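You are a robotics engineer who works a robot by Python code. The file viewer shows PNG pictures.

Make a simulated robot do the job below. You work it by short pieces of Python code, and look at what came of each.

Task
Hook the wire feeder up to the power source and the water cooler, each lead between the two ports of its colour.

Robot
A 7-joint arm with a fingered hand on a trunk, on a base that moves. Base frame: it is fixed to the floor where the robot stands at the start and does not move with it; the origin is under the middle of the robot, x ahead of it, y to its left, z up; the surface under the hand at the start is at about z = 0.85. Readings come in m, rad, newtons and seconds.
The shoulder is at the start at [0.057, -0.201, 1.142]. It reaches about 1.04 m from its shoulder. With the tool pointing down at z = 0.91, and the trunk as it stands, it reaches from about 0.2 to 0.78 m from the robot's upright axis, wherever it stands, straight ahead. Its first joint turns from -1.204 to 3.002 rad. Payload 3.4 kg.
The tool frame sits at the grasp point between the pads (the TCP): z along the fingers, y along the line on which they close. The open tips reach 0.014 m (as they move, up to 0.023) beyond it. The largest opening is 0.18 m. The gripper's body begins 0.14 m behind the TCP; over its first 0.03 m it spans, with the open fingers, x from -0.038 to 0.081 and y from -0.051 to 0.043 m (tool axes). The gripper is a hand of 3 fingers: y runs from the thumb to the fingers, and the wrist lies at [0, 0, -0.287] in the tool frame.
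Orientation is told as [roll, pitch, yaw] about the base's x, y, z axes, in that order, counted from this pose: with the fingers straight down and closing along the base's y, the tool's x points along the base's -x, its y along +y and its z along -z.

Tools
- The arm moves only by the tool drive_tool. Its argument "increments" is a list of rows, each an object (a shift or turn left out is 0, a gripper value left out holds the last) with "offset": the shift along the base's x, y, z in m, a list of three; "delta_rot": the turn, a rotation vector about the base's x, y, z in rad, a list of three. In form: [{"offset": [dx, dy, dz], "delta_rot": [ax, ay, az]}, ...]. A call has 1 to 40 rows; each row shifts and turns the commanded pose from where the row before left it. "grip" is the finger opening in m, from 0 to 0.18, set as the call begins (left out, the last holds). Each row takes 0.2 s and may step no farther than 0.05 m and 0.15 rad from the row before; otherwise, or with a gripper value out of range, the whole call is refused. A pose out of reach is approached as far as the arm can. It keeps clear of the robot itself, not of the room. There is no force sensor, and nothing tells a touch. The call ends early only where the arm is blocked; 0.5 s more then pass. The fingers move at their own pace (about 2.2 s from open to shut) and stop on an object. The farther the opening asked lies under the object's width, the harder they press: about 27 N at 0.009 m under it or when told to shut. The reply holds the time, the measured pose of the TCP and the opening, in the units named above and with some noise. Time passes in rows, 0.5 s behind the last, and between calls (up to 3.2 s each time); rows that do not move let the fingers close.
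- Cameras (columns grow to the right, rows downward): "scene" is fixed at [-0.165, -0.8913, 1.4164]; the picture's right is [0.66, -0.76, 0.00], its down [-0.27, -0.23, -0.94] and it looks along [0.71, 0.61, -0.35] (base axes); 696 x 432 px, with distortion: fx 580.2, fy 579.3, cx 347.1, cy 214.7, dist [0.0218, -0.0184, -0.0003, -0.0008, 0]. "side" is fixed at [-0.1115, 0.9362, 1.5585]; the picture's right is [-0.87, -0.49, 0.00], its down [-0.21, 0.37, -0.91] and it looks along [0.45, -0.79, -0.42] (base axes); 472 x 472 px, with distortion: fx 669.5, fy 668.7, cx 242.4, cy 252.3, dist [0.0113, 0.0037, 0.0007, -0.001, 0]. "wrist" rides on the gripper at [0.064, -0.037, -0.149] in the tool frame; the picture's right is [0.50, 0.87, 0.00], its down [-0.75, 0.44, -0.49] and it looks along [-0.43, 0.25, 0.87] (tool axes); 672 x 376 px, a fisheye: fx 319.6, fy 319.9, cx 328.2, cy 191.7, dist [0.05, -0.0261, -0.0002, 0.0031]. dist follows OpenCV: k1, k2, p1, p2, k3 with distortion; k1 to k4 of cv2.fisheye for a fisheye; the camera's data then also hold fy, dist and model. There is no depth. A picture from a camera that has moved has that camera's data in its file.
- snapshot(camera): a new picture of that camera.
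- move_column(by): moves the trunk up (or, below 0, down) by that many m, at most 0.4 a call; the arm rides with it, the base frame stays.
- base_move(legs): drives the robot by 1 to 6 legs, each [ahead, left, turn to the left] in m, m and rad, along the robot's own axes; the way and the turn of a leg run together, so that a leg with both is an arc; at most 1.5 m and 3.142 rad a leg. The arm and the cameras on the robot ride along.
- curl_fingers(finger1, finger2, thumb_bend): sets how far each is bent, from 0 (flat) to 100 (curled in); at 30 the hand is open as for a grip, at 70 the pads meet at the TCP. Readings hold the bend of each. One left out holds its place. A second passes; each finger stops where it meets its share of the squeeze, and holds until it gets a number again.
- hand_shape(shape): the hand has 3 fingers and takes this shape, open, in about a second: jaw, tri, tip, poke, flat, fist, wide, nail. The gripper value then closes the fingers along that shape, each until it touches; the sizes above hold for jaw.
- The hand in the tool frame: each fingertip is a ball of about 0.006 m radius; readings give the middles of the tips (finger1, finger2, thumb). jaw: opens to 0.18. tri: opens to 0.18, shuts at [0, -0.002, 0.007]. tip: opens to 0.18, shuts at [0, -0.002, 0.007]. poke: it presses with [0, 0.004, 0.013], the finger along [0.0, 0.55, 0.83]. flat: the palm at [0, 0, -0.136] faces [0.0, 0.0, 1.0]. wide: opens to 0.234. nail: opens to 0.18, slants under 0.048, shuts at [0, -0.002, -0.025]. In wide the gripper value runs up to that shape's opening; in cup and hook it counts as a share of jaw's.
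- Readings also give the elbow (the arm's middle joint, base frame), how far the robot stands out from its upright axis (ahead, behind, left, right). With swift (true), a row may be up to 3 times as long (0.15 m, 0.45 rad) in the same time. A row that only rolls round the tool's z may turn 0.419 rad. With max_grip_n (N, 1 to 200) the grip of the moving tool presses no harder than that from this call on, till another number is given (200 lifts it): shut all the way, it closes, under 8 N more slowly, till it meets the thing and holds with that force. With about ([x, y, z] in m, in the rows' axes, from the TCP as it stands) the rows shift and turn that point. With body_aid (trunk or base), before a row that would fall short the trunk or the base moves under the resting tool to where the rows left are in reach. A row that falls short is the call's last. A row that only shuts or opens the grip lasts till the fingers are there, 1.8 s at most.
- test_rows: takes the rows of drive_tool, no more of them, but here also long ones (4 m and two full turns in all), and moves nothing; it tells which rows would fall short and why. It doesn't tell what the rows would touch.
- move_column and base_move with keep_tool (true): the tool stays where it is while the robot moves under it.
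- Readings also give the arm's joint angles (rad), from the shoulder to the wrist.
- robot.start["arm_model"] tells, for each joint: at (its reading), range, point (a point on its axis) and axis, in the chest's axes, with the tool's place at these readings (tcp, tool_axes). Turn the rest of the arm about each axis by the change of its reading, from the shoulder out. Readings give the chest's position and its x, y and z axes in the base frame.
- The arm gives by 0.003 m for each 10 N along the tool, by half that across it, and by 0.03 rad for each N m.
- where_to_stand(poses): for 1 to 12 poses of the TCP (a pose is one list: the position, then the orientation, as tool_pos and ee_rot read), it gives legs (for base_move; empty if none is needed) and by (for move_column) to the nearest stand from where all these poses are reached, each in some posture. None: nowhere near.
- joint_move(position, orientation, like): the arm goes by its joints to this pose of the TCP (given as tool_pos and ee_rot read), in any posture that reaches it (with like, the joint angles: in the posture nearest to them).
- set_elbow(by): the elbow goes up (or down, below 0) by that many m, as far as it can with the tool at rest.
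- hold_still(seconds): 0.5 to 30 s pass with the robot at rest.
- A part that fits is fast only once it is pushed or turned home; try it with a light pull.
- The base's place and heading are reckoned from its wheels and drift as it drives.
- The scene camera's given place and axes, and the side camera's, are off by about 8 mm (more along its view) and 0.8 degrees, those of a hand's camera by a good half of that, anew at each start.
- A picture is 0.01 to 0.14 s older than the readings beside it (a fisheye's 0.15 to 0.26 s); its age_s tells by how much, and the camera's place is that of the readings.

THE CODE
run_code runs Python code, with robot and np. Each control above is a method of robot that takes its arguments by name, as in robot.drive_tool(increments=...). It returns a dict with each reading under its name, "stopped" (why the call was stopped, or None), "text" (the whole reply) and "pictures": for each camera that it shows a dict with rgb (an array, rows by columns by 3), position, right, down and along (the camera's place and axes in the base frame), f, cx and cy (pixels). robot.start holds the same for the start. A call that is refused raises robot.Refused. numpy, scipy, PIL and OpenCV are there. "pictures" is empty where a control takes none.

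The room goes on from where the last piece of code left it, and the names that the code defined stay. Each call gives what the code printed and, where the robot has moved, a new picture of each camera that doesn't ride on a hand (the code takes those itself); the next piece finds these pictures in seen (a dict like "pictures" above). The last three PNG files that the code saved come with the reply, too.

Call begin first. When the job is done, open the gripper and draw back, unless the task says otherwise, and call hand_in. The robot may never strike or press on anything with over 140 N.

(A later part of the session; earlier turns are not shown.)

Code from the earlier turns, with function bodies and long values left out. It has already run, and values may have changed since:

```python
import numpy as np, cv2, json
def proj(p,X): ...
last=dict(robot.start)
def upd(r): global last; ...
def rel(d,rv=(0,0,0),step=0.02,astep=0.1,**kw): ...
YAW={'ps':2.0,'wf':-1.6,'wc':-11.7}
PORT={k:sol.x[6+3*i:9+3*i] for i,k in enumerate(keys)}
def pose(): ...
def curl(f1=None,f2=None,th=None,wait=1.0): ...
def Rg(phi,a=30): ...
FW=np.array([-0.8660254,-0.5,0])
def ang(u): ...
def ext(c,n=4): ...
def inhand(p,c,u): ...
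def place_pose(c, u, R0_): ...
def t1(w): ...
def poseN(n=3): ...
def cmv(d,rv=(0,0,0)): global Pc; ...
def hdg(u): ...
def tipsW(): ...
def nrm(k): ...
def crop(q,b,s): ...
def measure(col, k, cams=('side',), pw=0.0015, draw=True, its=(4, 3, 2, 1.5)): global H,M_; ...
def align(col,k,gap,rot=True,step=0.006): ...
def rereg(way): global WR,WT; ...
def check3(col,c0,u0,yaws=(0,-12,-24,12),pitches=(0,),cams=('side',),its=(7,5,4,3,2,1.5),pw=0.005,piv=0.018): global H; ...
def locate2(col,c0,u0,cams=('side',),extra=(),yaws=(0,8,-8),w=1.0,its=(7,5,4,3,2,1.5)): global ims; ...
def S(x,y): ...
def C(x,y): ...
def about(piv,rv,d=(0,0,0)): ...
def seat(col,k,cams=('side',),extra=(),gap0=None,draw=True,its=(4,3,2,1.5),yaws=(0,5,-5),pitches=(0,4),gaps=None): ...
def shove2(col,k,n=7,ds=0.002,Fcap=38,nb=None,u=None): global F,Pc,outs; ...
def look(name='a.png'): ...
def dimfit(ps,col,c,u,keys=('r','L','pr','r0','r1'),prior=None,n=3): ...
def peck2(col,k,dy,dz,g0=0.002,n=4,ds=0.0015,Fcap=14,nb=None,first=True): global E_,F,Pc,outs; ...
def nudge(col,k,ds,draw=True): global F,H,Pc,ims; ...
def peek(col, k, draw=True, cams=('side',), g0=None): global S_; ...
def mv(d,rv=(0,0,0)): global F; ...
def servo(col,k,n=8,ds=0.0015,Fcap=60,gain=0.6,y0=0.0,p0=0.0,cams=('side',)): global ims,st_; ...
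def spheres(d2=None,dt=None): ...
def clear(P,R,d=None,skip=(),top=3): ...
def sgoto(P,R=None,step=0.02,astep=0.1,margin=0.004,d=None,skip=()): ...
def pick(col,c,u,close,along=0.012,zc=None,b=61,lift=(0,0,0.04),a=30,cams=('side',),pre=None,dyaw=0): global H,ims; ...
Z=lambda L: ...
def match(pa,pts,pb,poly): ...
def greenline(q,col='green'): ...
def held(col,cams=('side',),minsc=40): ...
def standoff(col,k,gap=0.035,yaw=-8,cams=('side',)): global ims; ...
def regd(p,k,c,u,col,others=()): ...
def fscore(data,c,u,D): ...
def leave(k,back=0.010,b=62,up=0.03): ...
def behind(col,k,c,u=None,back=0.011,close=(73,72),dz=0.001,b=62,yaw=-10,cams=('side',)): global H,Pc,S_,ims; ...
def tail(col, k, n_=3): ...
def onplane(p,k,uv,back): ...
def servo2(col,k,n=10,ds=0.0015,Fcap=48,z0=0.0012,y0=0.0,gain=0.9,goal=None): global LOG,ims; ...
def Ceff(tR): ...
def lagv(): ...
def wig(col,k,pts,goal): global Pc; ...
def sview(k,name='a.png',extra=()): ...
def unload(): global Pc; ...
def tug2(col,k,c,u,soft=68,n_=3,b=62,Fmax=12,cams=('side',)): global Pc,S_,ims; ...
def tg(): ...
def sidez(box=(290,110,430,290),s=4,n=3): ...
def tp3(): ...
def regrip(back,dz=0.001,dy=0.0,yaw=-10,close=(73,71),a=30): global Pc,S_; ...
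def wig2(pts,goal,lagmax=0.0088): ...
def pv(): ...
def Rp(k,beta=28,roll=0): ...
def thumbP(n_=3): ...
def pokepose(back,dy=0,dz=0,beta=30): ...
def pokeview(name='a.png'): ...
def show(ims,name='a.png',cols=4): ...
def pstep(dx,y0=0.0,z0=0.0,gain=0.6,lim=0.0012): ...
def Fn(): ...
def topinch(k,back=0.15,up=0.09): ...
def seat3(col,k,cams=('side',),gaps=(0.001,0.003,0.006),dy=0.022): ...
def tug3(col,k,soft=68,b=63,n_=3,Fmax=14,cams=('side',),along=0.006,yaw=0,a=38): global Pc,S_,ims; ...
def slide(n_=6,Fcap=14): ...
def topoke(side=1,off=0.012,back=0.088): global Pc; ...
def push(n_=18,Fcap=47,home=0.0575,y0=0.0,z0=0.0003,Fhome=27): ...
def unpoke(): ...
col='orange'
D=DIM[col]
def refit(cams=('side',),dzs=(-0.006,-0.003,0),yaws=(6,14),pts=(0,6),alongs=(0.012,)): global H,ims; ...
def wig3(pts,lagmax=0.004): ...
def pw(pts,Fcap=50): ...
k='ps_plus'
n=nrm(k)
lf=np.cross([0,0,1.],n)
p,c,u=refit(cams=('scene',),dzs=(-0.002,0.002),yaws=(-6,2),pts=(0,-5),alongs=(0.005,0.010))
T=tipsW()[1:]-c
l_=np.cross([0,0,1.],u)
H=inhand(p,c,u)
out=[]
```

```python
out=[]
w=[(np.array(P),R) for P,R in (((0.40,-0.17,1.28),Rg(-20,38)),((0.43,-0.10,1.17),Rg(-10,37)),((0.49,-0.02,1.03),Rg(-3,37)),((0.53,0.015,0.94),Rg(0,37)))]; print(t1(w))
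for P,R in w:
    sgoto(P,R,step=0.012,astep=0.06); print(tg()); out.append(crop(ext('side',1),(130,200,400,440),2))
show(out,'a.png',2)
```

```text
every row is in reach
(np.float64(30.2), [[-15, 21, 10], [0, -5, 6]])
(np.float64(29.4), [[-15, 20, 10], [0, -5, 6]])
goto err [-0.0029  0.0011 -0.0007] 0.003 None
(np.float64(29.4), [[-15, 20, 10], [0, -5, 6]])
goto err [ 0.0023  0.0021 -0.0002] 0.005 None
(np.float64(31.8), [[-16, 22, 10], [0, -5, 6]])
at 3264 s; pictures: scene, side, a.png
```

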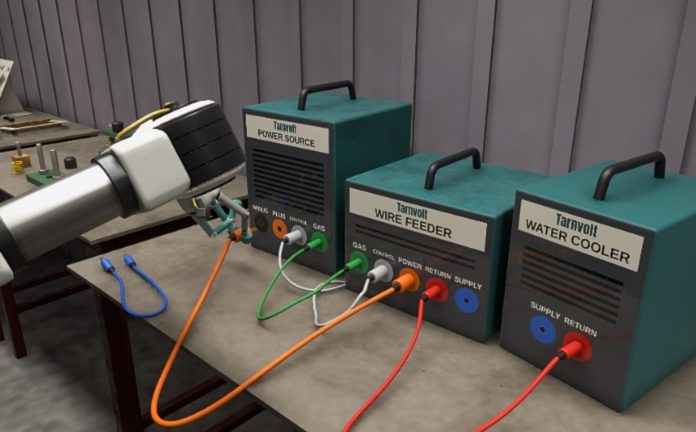

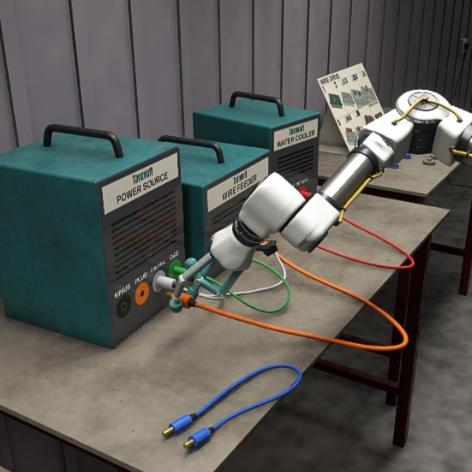

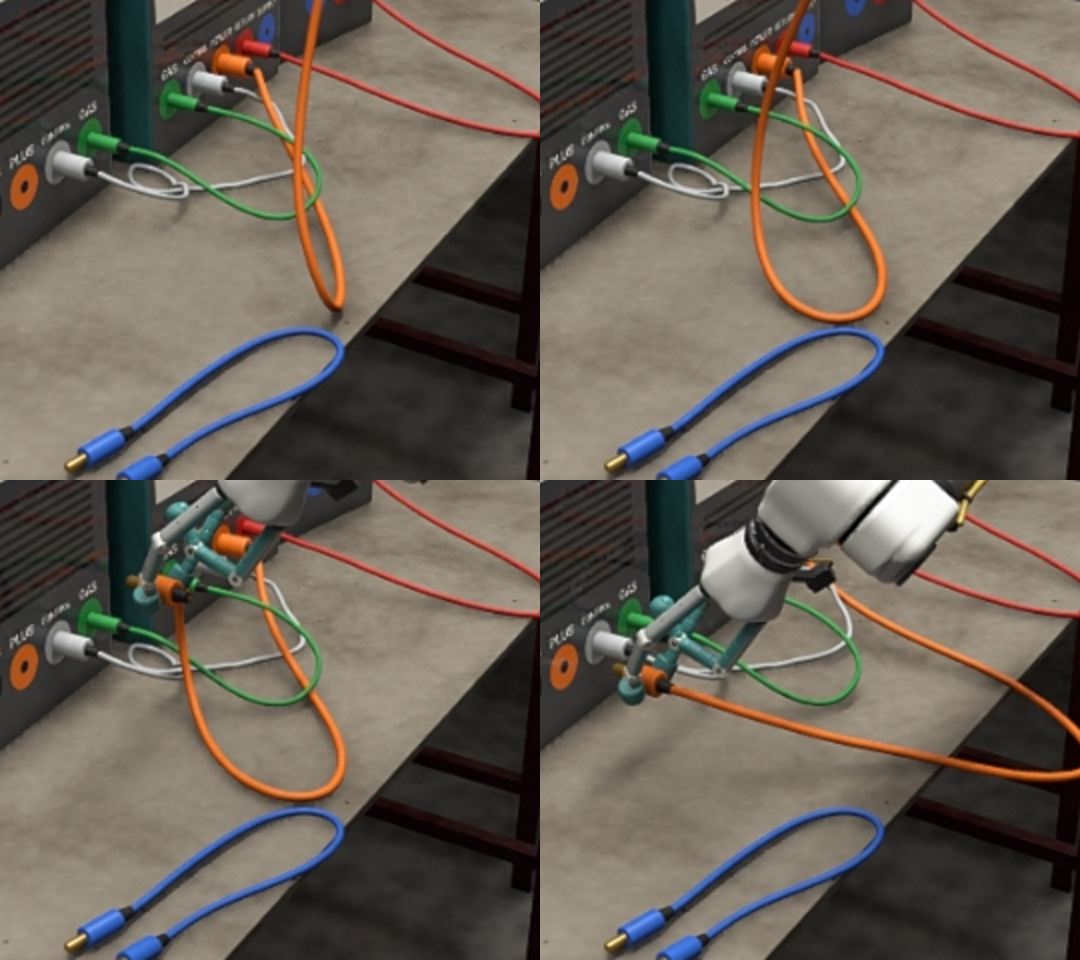

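```python
p,c,u=refit(cams=('side',),dzs=(-0.002,0.002),yaws=(-2,5),pts=(0,8,16),alongs=(0.010,)); T=tipsW()[1:]-c; l_=np.cross([0,0,1.],u); print((np.c_[T@u,T@l_,T[:,2]]*1e3).round(1))
P_,R_=place_pose(PORT[k]-n*(D['L']+D['pL']+0.022),n,Rg(YAW['ps']-3,35)); print(np.degrees(np.arccos(-R_[2,2])),hdg(R_@FW),clear(P_,R_),clear(P_+n*0.033,R_))
```

```text
75 [-13.4   2.1   4.3] [-5.  3.]
70 [-13.6   1.4   4. ] [-4.   3.7]
68 [-11.6  -0.7   2.6] [3.6 7.7]
61 [-11.3  -0.8   2.4] [ 6.2 10.2]
56 [-13.8  -0.2   2.8] [-8.7 -0.4]
(array([-0.0022,  0.0143, -0.0036]), array([-0.6695, -0.4903,  0.558 ]))
[[ 13.3  14.9  -5.9]
 [ 13.3 -16.7  -2.8]]
34.0772431154786 7.445837702690093 [(0.0149, 'thk', 'ps_ctl'), (0.0155, 'thc', 'ps_ctl'), (0.0276, 'f2k', 'ps')] [(-0.0054, 'f2k', 'ps'), (-0.0045, 'f2c', 'ps'), (0.0039, 'f2m', 'ps')]
at 3265 s; pictures: scene, side, a.png
```

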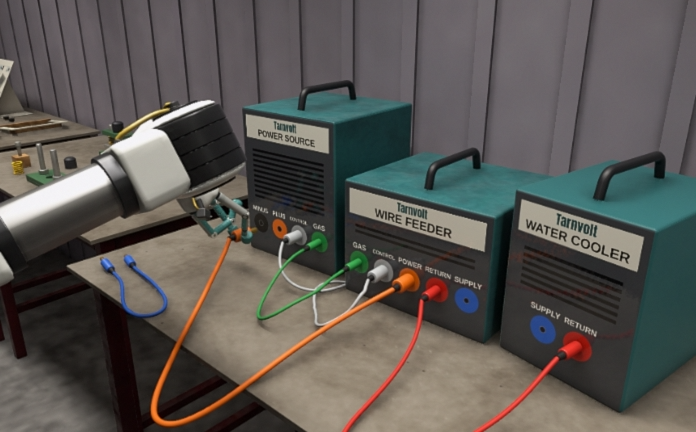

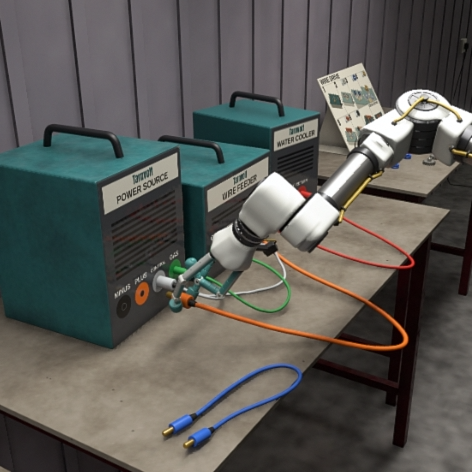

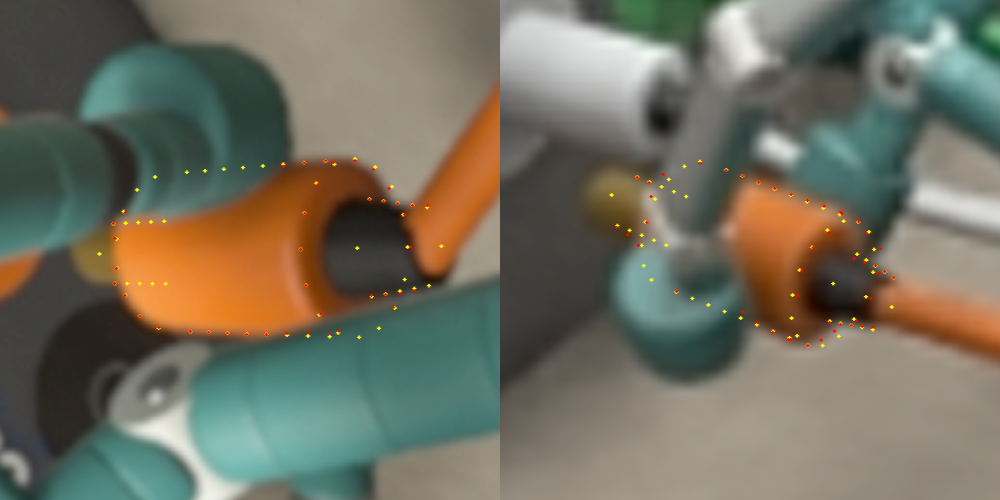

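```python
def spheres2(d2=None,dt=None):
    T=np.array(last['fingertips'])
    d2=np.hypot(*T[1,:2]) if d2 is None else d2; dt=np.hypot(*T[2,:2]) if dt is None else dt
    S=[('cam',[0.068,-0.039,-0.158],0.024),('palm',[0,0,-0.17],0.052),('w1',[0,0,-0.23],0.045),('w2',[0,0,-0.29],0.07),('f1k',[0.032,0.017,-0.0585],0.012),('f1t',[-0.034,-0.02,-0.068],0.014)]
    for nm,w,d in (('f2',np.array([-0.866,0.5,0]),d2),('th',np.array([0,-1.,0]),dt)):
        S+=[(nm+'c',w*(d+0.007)+[0,0,-0.001],0.0125),(nm+'k',w*(d+0.024)+[0,0,-0.02],0.010),(nm+'m',w*(d*0.8+0.037)+[0,0,-0.046],0.009),(nm+'u',w*(d*0.6+0.05)+[0,0,-0.072],0.012)]
    return [(a,np.array(b,float),r) for a,b,r in S]
tp,tR=poseN(3); out=[]
for cn,s_ in (('side',6),('scene',6)):
    q=ext(cn,4); m=proj(q,tp+[-0.02,0,0.04]).round().astype(int); im=crop(q,(m[0]-60,m[1]-55,m[0]+60,m[1]+55),s_).copy()
    for fn,cl in ((spheres,(255,0,255)),(spheres2,(255,255,0))):
        for nm,s,r in fn():
            if nm[:2] in('f2',) or fn is spheres2 and nm[:2] in('th','f1'):
                X=tp+tR@s; cv2.circle(im,tuple(((proj(q,X)-m+[60,55]+0.5)*s_).round().astype(int).tolist()),int(r*q['f']/np.linalg.norm(X-q['position'])*s_),cl,1,cv2.LINE_AA)
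    out.append(im)
show(out,'a.png',2)
```

```text
at 3265 s; pictures: a.png
```

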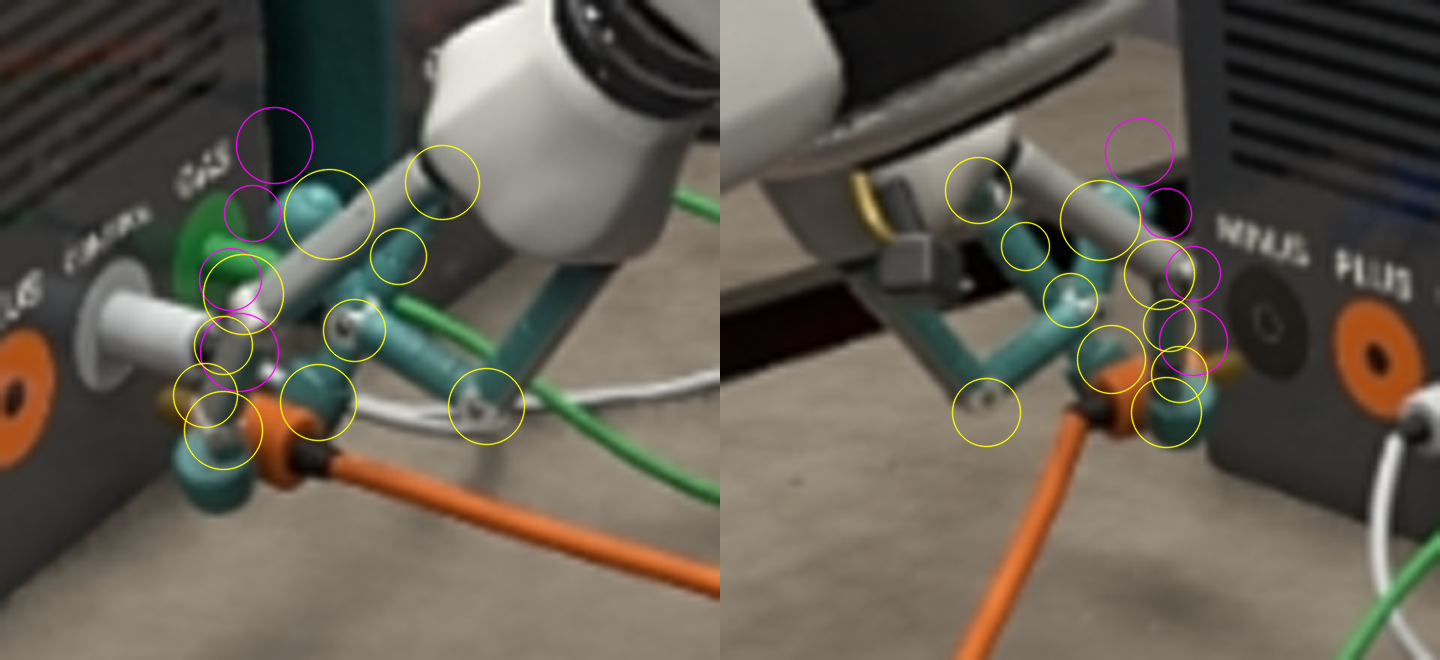

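```python
spheres_old=spheres
def spheres(d2=None,dt=None):
    S=spheres2(d2,dt); T=np.array(last['fingertips'])
    if d2 is None:
        w=T[1]*[1,1,0]; w=w/max(np.linalg.norm(w),1e-6); S.append(('f2p',T[1]+w*0.007+[0,0,-0.006],0.0125))
    return S
print(clear(P_,R_),clear(P_+n*0.033,R_))
sgoto(P_,R_,step=0.008,astep=0.06); ims=[]; measure(col,k); measure(col,k)
align(col,k,0.012); measure(col,k); align(col,k,0.006); measure(col,k); measure(col,k); show([cv2.resize(i,(500,500)) for i in ims[2:4]+ims[-2:]],'b.png',2); print(tg(),clear(*pose()))
```

```text
[(0.0149, 'thk', 'ps_ctl'), (0.0155, 'thc', 'ps_ctl'), (0.0355, 'thm', 'ps_ctl')] [(0.0115, 'thk', 'ps_ctl'), (0.0123, 'f2c', 'ps'), (0.0132, 'thc', 'ps_ctl')]
gap 21.3 dy -1.2 dz 0.9 yaw -0.0 pitch 0.3 | hand [-2.3 14.6 -3. ] off [-1.4  1.2 -1.2] [([3.1, 0.3], 23), ([-0.1, 0.1], 0)]
gap 21.4 dy -1.3 dz 0.7 yaw -0.0 pitch 0.3 | hand [-2.4 14.6 -3. ] off [-1.3  1.3 -1. ] [([3.0, 0.5], 23), ([-0.1, 0.1], 0)]
gap 11.9 dy -0.2 dz 0.5 yaw 0.1 pitch 0.3 | hand [-2.3 14.5 -3.1] off [-0.7  1.9  0.6] [([1.5, 2.7], 20), ([-0.1, 0.1], 0)]
gap 6.3 dy -0.1 dz 0.0 yaw -0.1 pitch 0.1 | hand [-2.2 14.4 -3.2] off [-0.9  0.9 -0.5] [([1.9, 0.6], 18), ([-0.1, 0.1], 0)]
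gap 6.4 dy 0.0 dz 0.0 yaw -0.2 pitch 0.2 | hand [-2.2 14.5 -3.2] off [-0.8  0.8 -0.5] [([1.8, 0.5], 17), ([-0.1, 0.1], 0)]
(np.float64(31.8), [[-16, 22, 10], [0, -5, 6]]) [(0.0121, 'thk', 'ps_ctl'), (0.014, 'thc', 'ps_ctl'), (0.0305, 'f2c', 'ps')]
at 3271 s; pictures: scene, side, b.png
```

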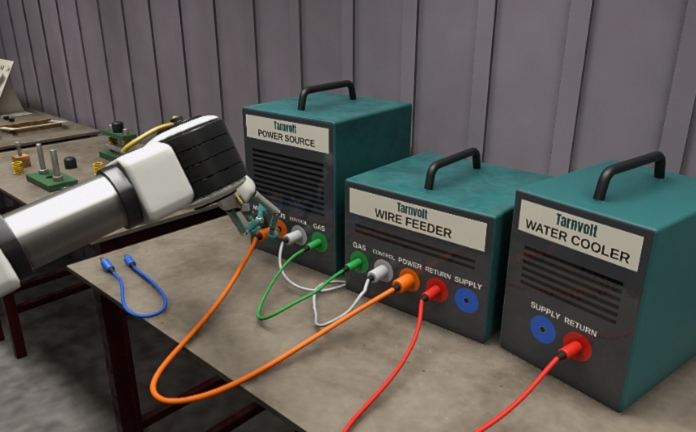

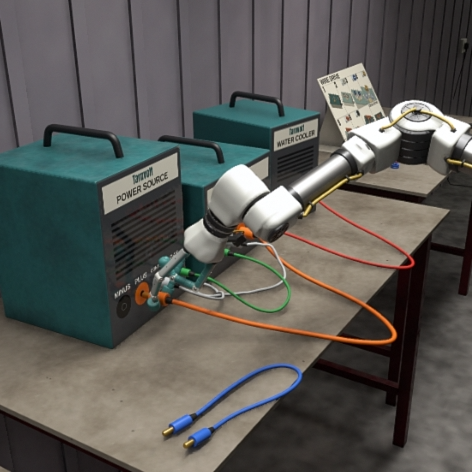

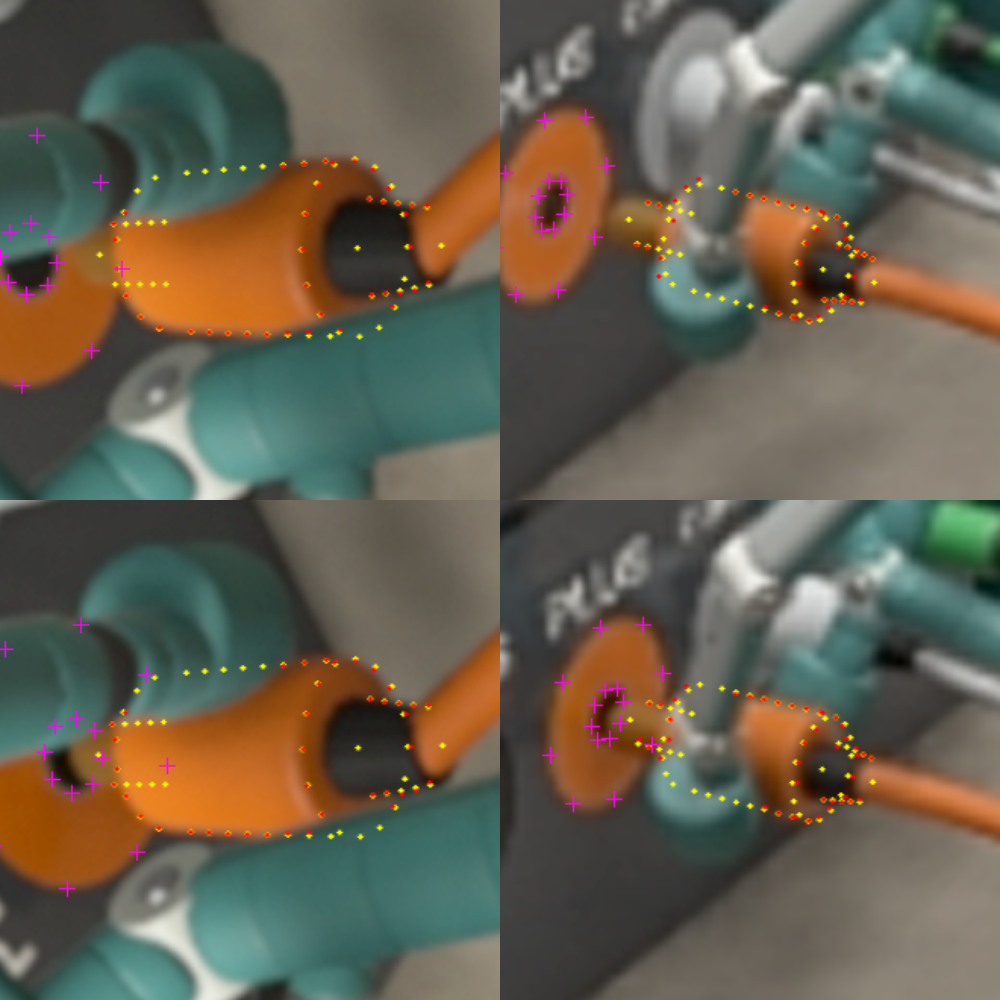

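```python
peck2(col,k,0,0.0006,g0=0.004,n=7,Fcap=14); print(tp3()); ims=[]; measure(col,k); show([cv2.resize(i,(500,500)) for i in ims],'b.png',2)
```

```text
cmd 0.0 moved 0.3 F [-2.  1. -1.] [[-16, 22, 10], [0, -5, 6]] ([3.2, -0.2], 16)
cmd 1.5 moved 3.2 F [-12.  -3. -10.] [[-16, 22, 10], [0, -5, 6]] ([0.8, 3.0], 15)
cmd 3.0 moved 2.7 F [3. 2. 6.] [[-16, 22, 10], [0, -5, 6]] ([3.4, 0.0], 15)
cmd 4.5 moved 4.1 F [ 2.  1. -1.] [[-16, 22, 10], [0, -5, 6]] ([4.9, -0.9], -20)
cmd 6.0 moved 5.9 F [-1.  2. -4.] [[-16, 22, 10], [0, -4, 6]] ([2.5, -0.5], -20)
cmd 7.5 moved 7.0 F [-0.  7. -7.] [[-16, 22, 10], [0, -4, 6]] ([1.5, -1.3], -20)
cmd 9.0 moved 9.6 F [-5. -5. -6.] [[-16, 22, 10], [0, -4, 6]] ([1.8, 1.4], -20)
cmd 10.5 moved 10.8 F [-2.  7. -1.] [[-17, 22, 10], [0, -3, 5]] ([0.5, -1.5], -20)
[[35.4, 15.4, -7.4], [37.1, -14.7, -3.9]]
gap -4.5 dy 0.5 dz 1.5 yaw -1.3 pitch 2.2 | hand [-1.9 16.2 -3.3] off [-0.2 -0.6 -0.8] [([0.5, -1.5], -20), ([-0.1, 0.1], 0)]
at 3280 s; pictures: scene, side, a.png, b.png
```

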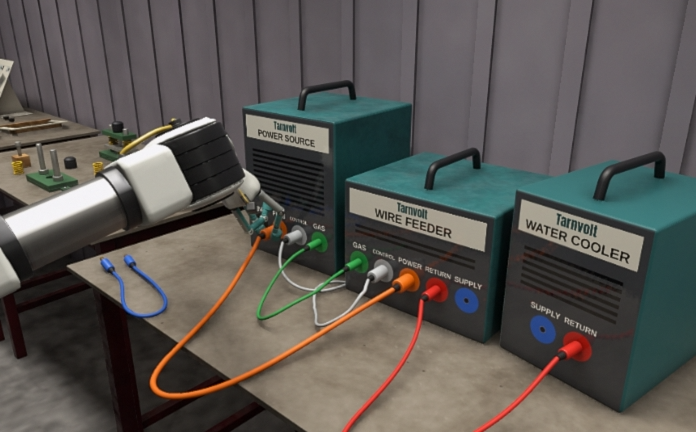

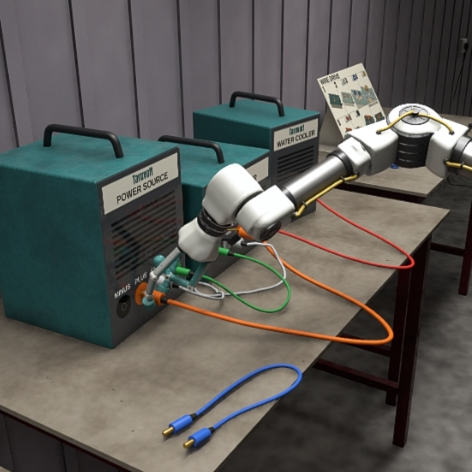

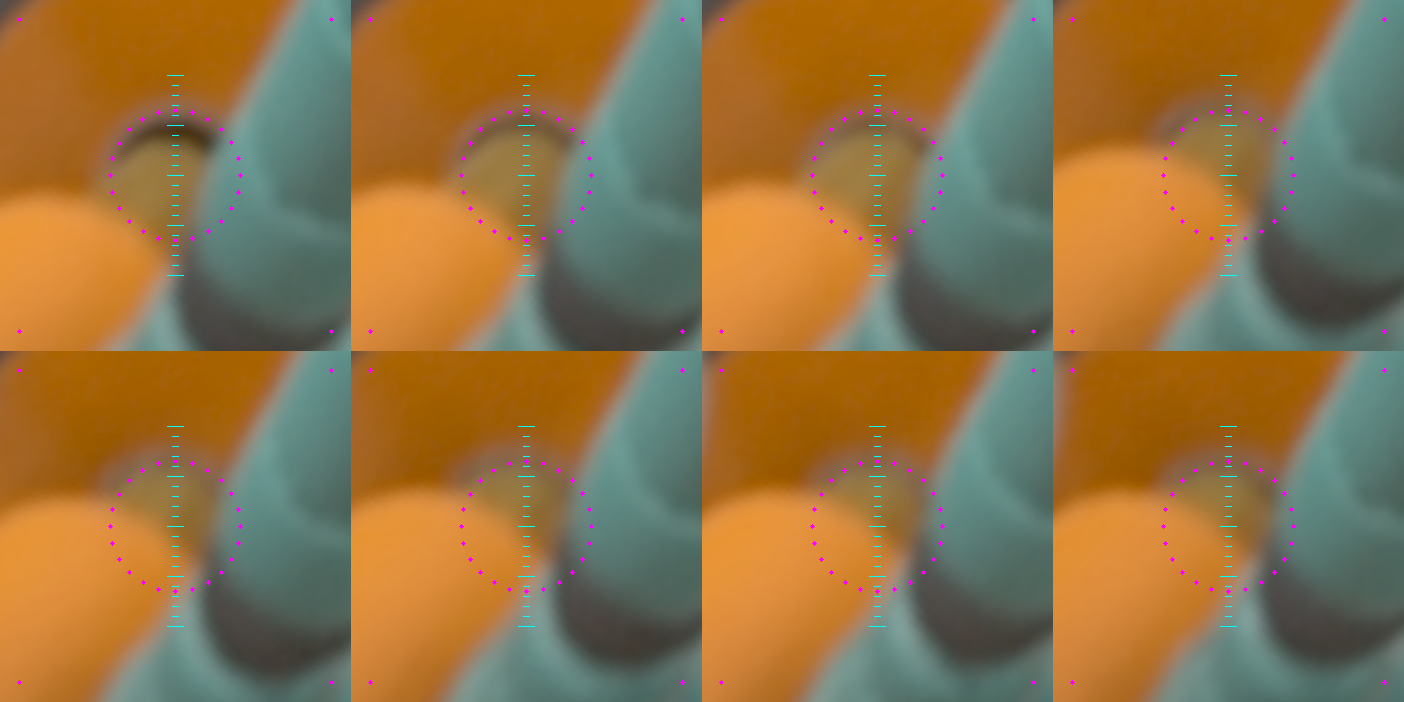

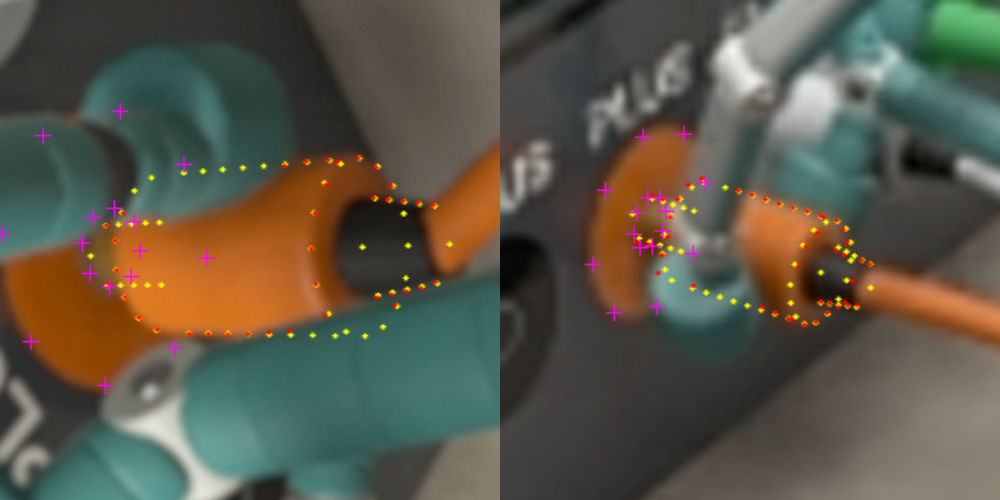

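```python
curl(None,72,72,wait=0.5); print(tg(),tp3())
wig3([(0.0005,-0.001,0.0012),(0.0012,-0.0005,0.0005),(0.0012,0,0),(0.0012,0.0005,0)])
ims=[]; measure(col,k,pw=0.003); show([cv2.resize(i,(500,500)) for i in ims],'b.png',2)
```

```text
(np.float64(29.3), [[-19, 21, 10], [0, -2, 7]]) [[32.6, 17.3, -4.6], [35.2, -11.9, -4.3]]
lag [-0.9 -0.7  0.6] [[-19, 21, 10], [0, -2, 6]] [[32.9, 16.2, -5.4], [36.0, -13.7, -4.6]] mid [34.4  1.2 -5. ] (0.0133, 'thk', 'ps_ctl')
lag [ 0.4 -1.1 -0.5] [[-18, 22, 10], [0, -2, 6]] [[33.6, 16.9, -4.4], [36.3, -13.3, -2.7]] mid [35.   1.8 -3.6] (0.0145, 'thk', 'ps_ctl')
lag [-0.6  0.2  0.5] [[-18, 24, 10], [1, 0, 6]] [[32.2, 16.6, -5.7], [35.4, -14.3, -4.6]] mid [33.8  1.2 -5.2] (0.0131, 'thk', 'ps_ctl')
lag [0.6 0.8 0.9] [[-18, 24, 10], [1, 0, 6]] [[32.2, 16.4, -6.2], [35.4, -14.5, -5.1]] mid [33.8  0.9 -5.6] (0.0127, 'thk', 'ps_ctl')
gap -8.1 dy 0.9 dz 3.3 yaw -1.0 pitch 2.9 | hand [-1.8 18.  -3.1] off [-1.4 -0.  -1.9] [([3.2, -2.0], -19), ([-0.1, 0.1], 0)]
at 3286 s; pictures: scene, side, b.png
```

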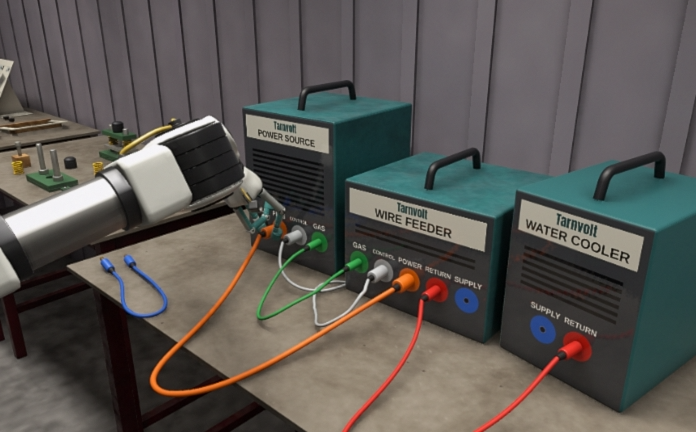

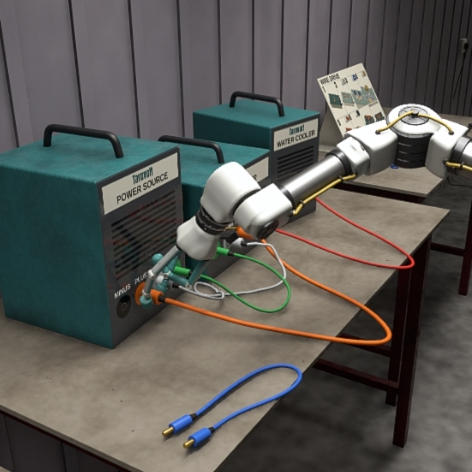

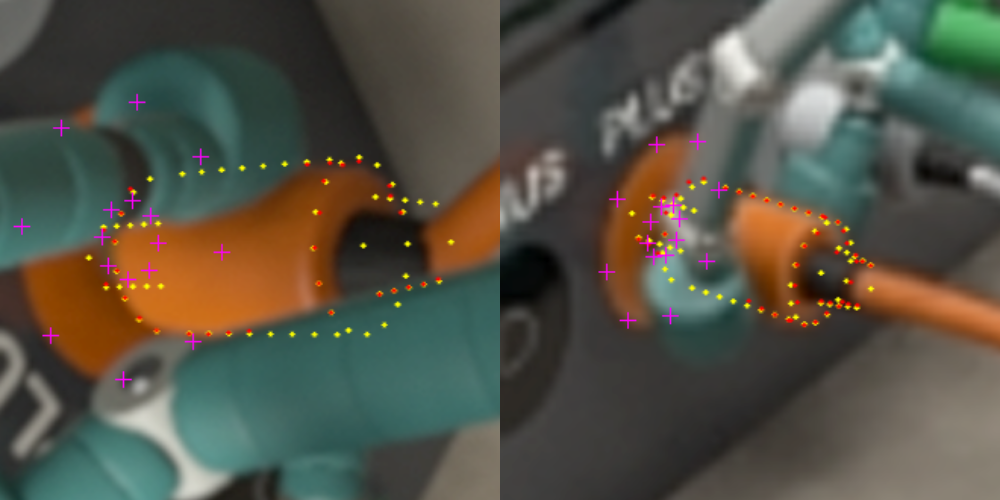

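```python
wig3([(0.0012,0,0.001),(0.0012,0,0.0005),(0.0012,0,0),(0.001,0,0)])
ims=[]; measure(col,k,pw=0.003); show([cv2.resize(i,(500,500)) for i in ims],'b.png',2)
unload(); bd=last['bend']; print(bd,tp3())
curl(None,61,68,wait=0.5); print(tp3()); curl(None,59,66,wait=0.5); print(tp3(),clear(*pose(),top=2))
```

```text
lag [1.7 0.6 0.1] [[-18, 25, 10], [1, 0, 6]] [[32.8, 17.6, -5.0], [35.3, -14.2, -3.3]] mid [34.   1.7 -4.2] (0.0136, 'f2c', 'ps')
lag [2.8 0.6 0.4] [[-18, 25, 10], [1, 0, 6]] [[32.7, 17.5, -4.8], [35.2, -14.3, -3.1]] mid [34.   1.6 -4. ] (0.0135, 'f2c', 'ps')
lag [2.6 1.1 1.5] [[-17, 24, 10], [0, 1, 7]] [[32.0, 16.1, -6.3], [33.6, -12.6, -4.8]] mid [32.8  1.8 -5.6] (0.0124, 'f2c', 'ps')
lag [ 2.4 -1.5  1.9] [[-14, 19, 9], [0, -6, 7]] [[30.7, 12.5, -5.9], [28.2, -16.3, -3.4]] mid [29.4 -1.9 -4.6] (0.0128, 'thk', 'ps_ctl')
gap -7.8 dy 1.8 dz 4.7 yaw 0.4 pitch 1.8 | hand [ 0.8 17.1 -7. ] off [ 0.2 -0.1  0.2] [([-0.5, 0.1], -19), ([-0.1, 0.1], 0)]
[100.0, 63.0, 70.0] [[30.1, 13.2, -5.2], [27.7, -16.9, -1.7]]
[[19.6, 17.7, 2.9], [22.1, -17.2, 1.8]]
[[17.3, 17.4, 4.7], [20.3, -23.1, 1.1]] [(0.0057, 'f2p', 'ps'), (0.0067, 'f2c', 'ps')]
at 3295 s; pictures: scene, side, b.png
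```

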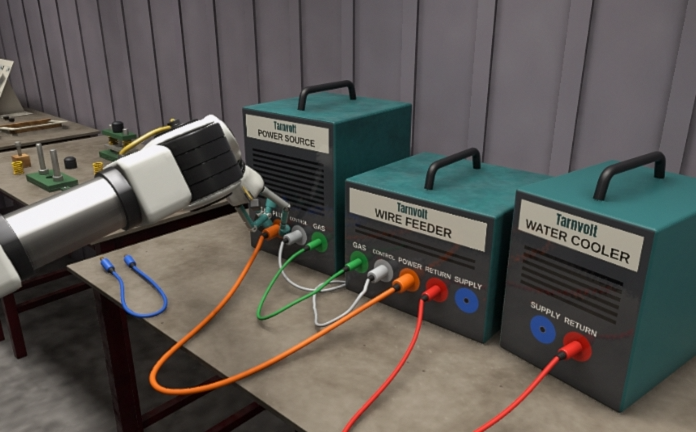

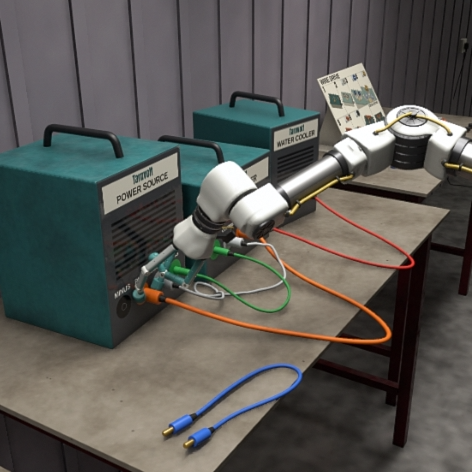

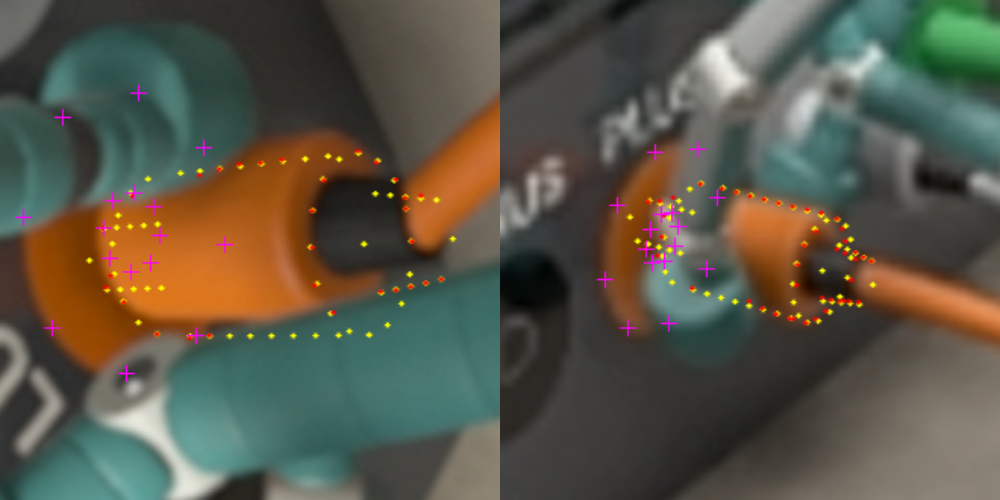

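```python
rel(lf*0.003-n*0.002,step=0.003); curl(None,58,63,wait=0.5); print(tp3(),clear(*pose(),top=2)); rel(-n*0.004+[0,0,0.035],step=0.006); rel(-n*0.025+[0,0,0.005],step=0.008)
c,u,g=seat(col,k,gap0=0.008)
```

```text
[[17.3, 23.8, 7.3], [19.8, -26.4, 3.3]] [(0.0055, 'f2p', 'ps'), (0.0057, 'thc', 'ps_ctl')]
ps_plus body to face 8.0 mm, yaw 1.6 pitch 3.4 score 80 [(80, np.float64(8.0)), (78, np.float64(8.0)), (75, np.float64(8.1)), (78, np.float64(9.8)), (69, np.float64(10.4)), (74, np.float64(10.0))] [([3.2, -0.7], -20), ([-0.1, 0.1], 0)]
at 3300 s; pictures: scene, side, a.png
```

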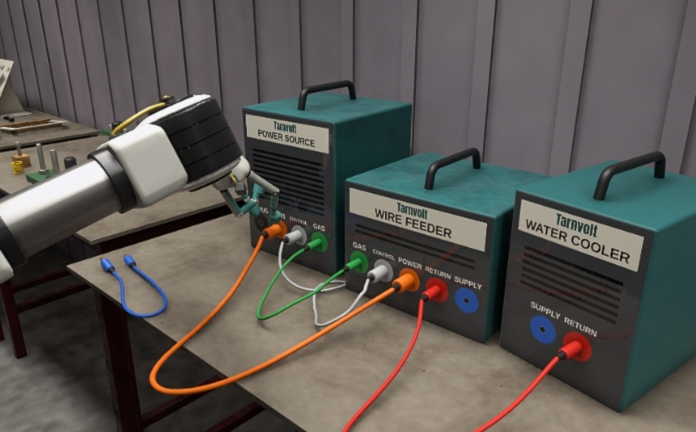

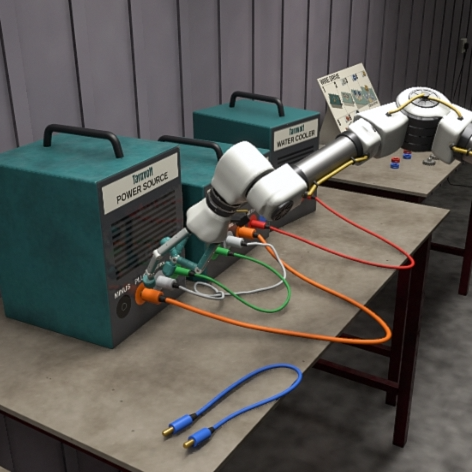

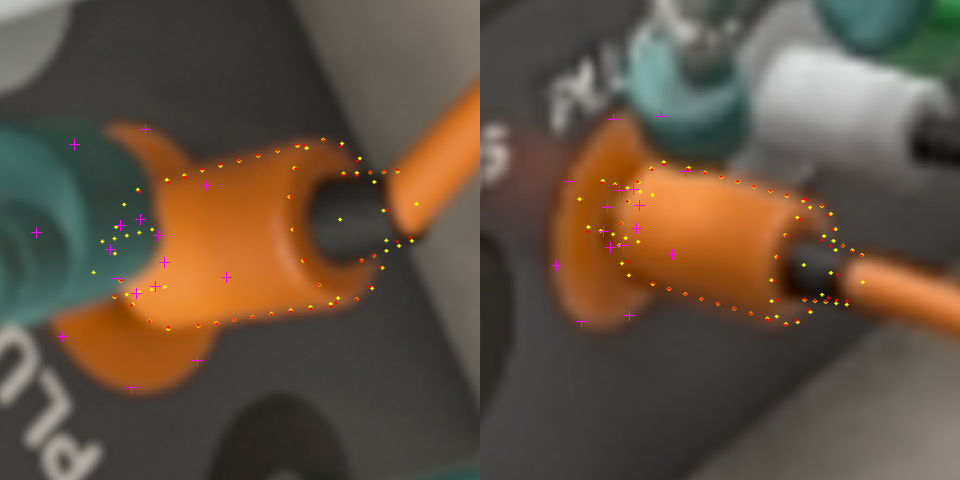

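```python
topoke(side=1,off=0.012,back=0.09)
for dx,y0 in ((0.004,0.006),(0.004,0.003),(0.003,0.001),(0.003,0.0)):
    t,L=pstep(dx,y0,-0.0015,gain=0.8,lim=0.003)
p=pokeview('b.png')
```

```text
every row is in reach
[0.2212, -0.3574, 1.1774]
[90.2  8.6 -0.3] [0.225, -0.3354, 1.1391]
thumb [85.9  7.7 -0.3] lag [-0.3 -1.2 -0.9] [-0.2  0.1  7. ]
thumb [81.7  4.8 -1.6] lag [-0.5 -1.3 -0.6] [-0.2  0.1  7. ]
thumb [78.9  0.8 -3.5] lag [-0.3 -0.3  1.4] [-0.2  0.1  7. ]
thumb [75.5  1.5 -0.3] lag [-0.7 -1.6 -0.2] [-0.2  0.1  7. ]
at 3318 s; pictures: scene, side, b.png
```

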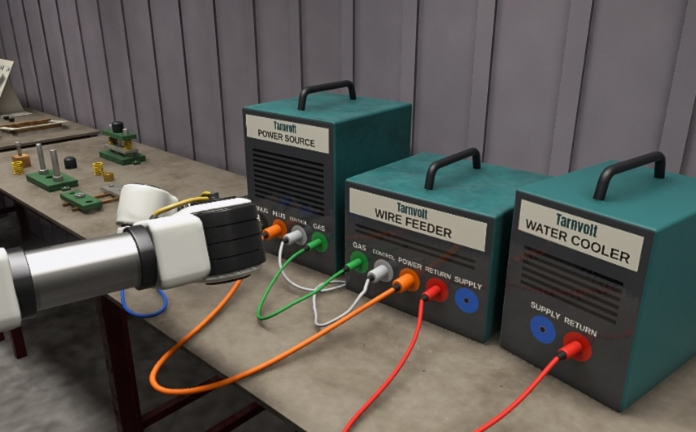

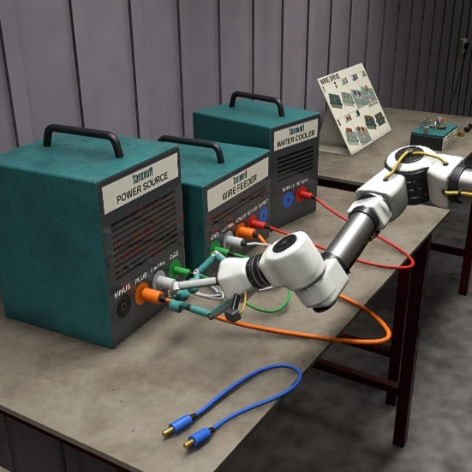

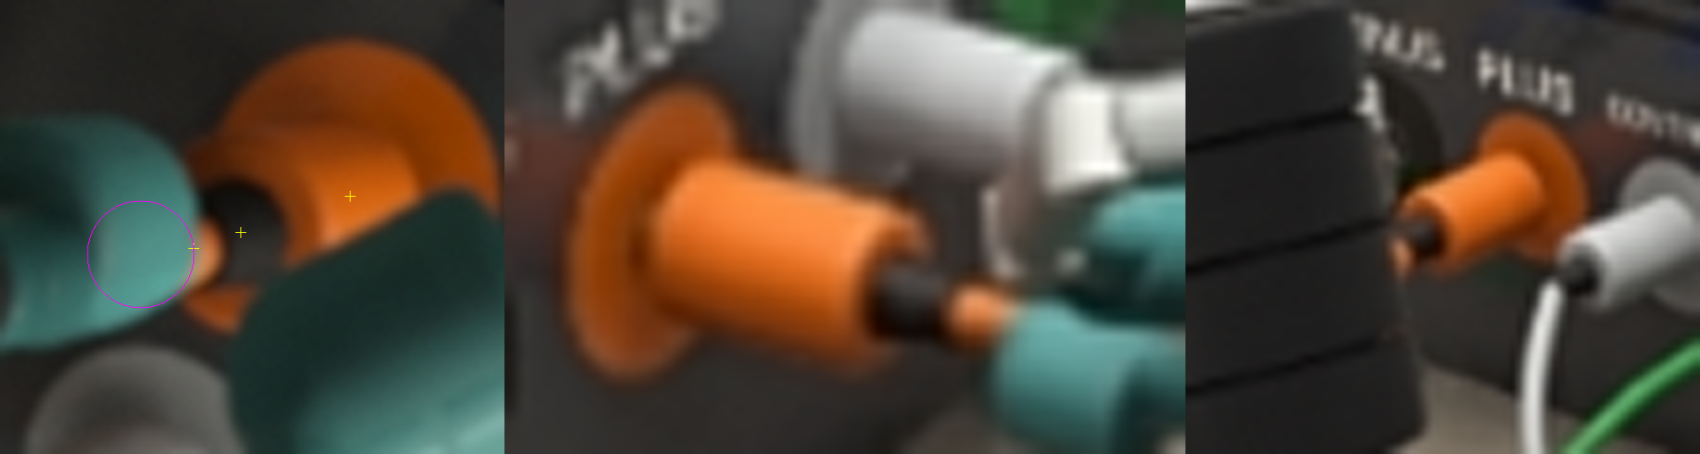

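```python
def push2(n_=22,Fcap=45,home=0.0575,z0=0.0003,Fhome=32):
    nn=nrm(k); lf=np.cross([0,0,1.],nn); f=0; L=np.zeros(3); t=thumbP(); l0=lagv()@lf
    for i in range(n_):
        if f<12: e=np.clip((np.array([0,z0])-t[1:])*0.6,-0.0012,0.0012)
        else:
            e=np.clip((np.array([0,z0])-t[1:])*0.4,-0.0008,0.0008); ex=L[1]-l0*0.5+0.18*L[0]
            if abs(ex)>0.0012: e[0]=-0.6*ex
        cmv(nn*0.0015+lf*e[0]+np.array([0,0,e[1]])); upd(robot.hold_still(seconds=0.5)); L=lagv(); L=np.array([L@nn,L@lf,L[2]]); t=thumbP(); f=Fn()
        print('thumb',(t*1e3).round(1),'lag',(L*1e3).round(1),'F',round(f))
        if f>Fcap or abs(t[1:]).max()>0.0048: break
        if t[0]<home and f>Fhome: break
    return t,f
for i in range(2): t,L=pstep(0.002,0,-0.001)
t,f=push2(); p=pokeview('b.png')
```

```text
thumb [73.8 -0.1 -0.3] lag [-0.4 -0.9 -0.6] [-0.2  0.1  7. ]
thumb [71.6  1.3 -1.1] lag [-0.4 -2.  -0.7] [ 0.1 -0.2  7.4]
thumb [71.1 -1.9 -0.6] lag [ 0.8 -0.3 -0.7] F 3
thumb [67.6  0.7 -2.7] lag [-1.2 -1.8  1.9] F -2
thumb [67.7  0.5  1.6] lag [ 0.9 -1.1 -0.9] F 2
thumb [66.7  0.2  1.7] lag [ 1.2 -2.2  0.3] F 5
thumb [68.  -0.2 -1. ] lag [ 3.1 -1.7  0.1] F 13
thumb [66.   0.8 -0.9] lag [ 3.2 -1.8 -0.5] F 13
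thumb [64.5  1.2 -1. ] lag [ 3.3 -2.6  0.6] F 15
thumb [64.9  0.1  1.5] lag [ 4.9 -2.8 -0.2] F 20
thumb [65.4  0.7  0.4] lag [ 6.1 -2.1  0.4] F 26
thumb [63.5  0.  -0. ] lag [ 7.6 -2.7 -0. ] F 32
thumb [61.1  0.5  1.3] lag [ 5.7 -3.3  0.3] F 24
thumb [58.4  0.7  0.8] lag [ 3.9 -2.8 -1. ] F 15
thumb [59.6  0.6  1.6] lag [ 7.5 -2.1 -1.8] F 28
thumb [60.7  0.6  1.4] lag [ 8.6 -2.5 -2.1] F 33
thumb [60.4  1.2  1.8] lag [ 9.8 -3.3 -2.9] F 37
thumb [59.4  0.1  1.2] lag [11.8 -3.8 -3.3] F 44
thumb [59.6  1.   1.5] lag [12.5 -3.9 -3.1] F 48
at 3340 s; pictures: scene, side, b.png
```

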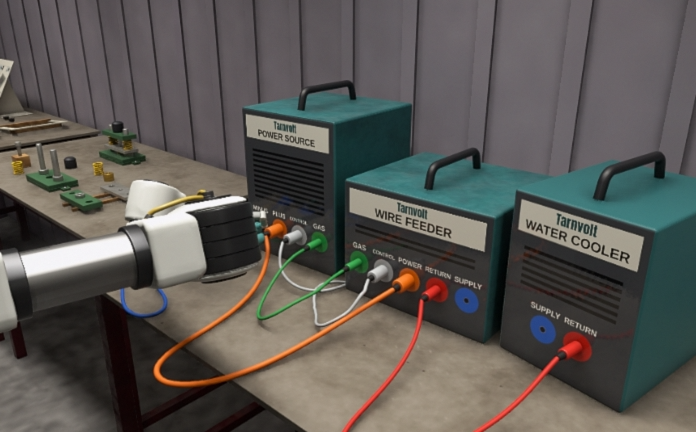

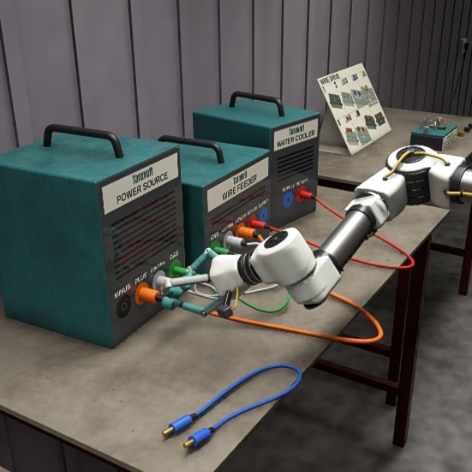

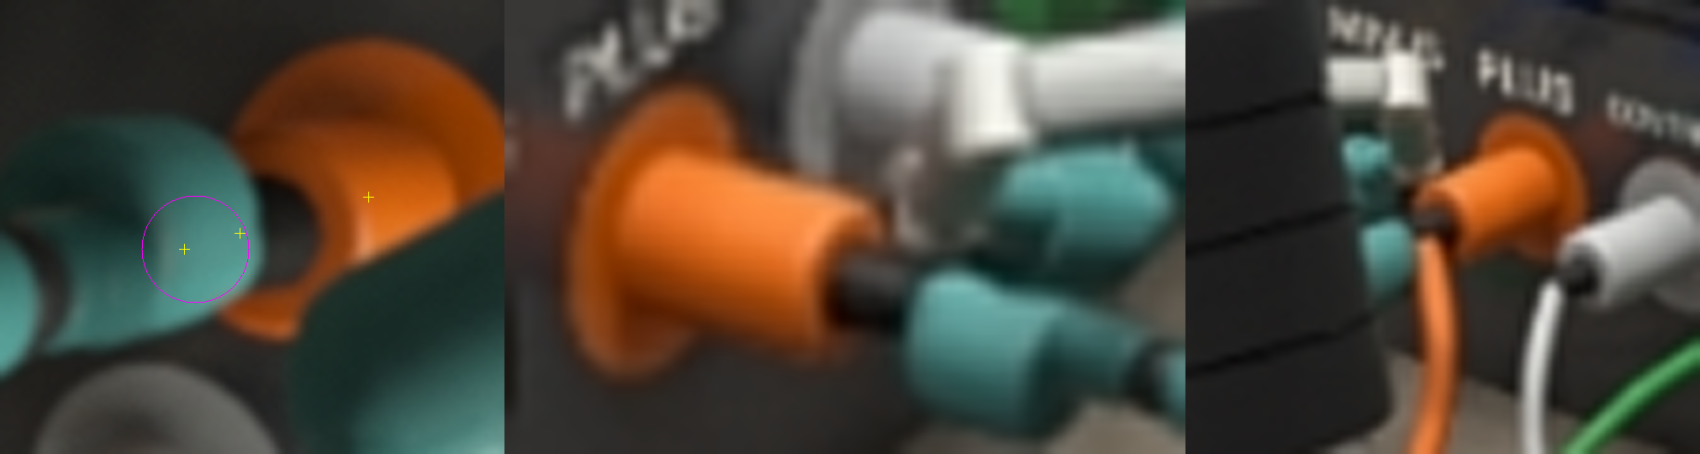

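```python
unpoke(); c,u,g=seat3(col,k)
```

```text
goto err [ 0.0025 -0.0025 -0.0014] 0.003 None
fingers [100.0, 60.0, 60.0] (np.float64(50.0), [[-24, 15, 8], [0, -28, 6]]) [0.1895, -0.2926, 1.325]
ps_plus body to face 0.2 mm, yaw -0.3 pitch 2.5 score 82 [(82, np.float64(0.2)), (82, np.float64(0.2)), (80, np.float64(0.4)), (80, np.float64(0.4)), (71, np.float64(2.2)), (68, np.float64(2.8))] [([1.5, -1.2], 15), ([-0.1, 0.1], 0)]
at 3360 s; pictures: scene, side, a.png, b.png
```

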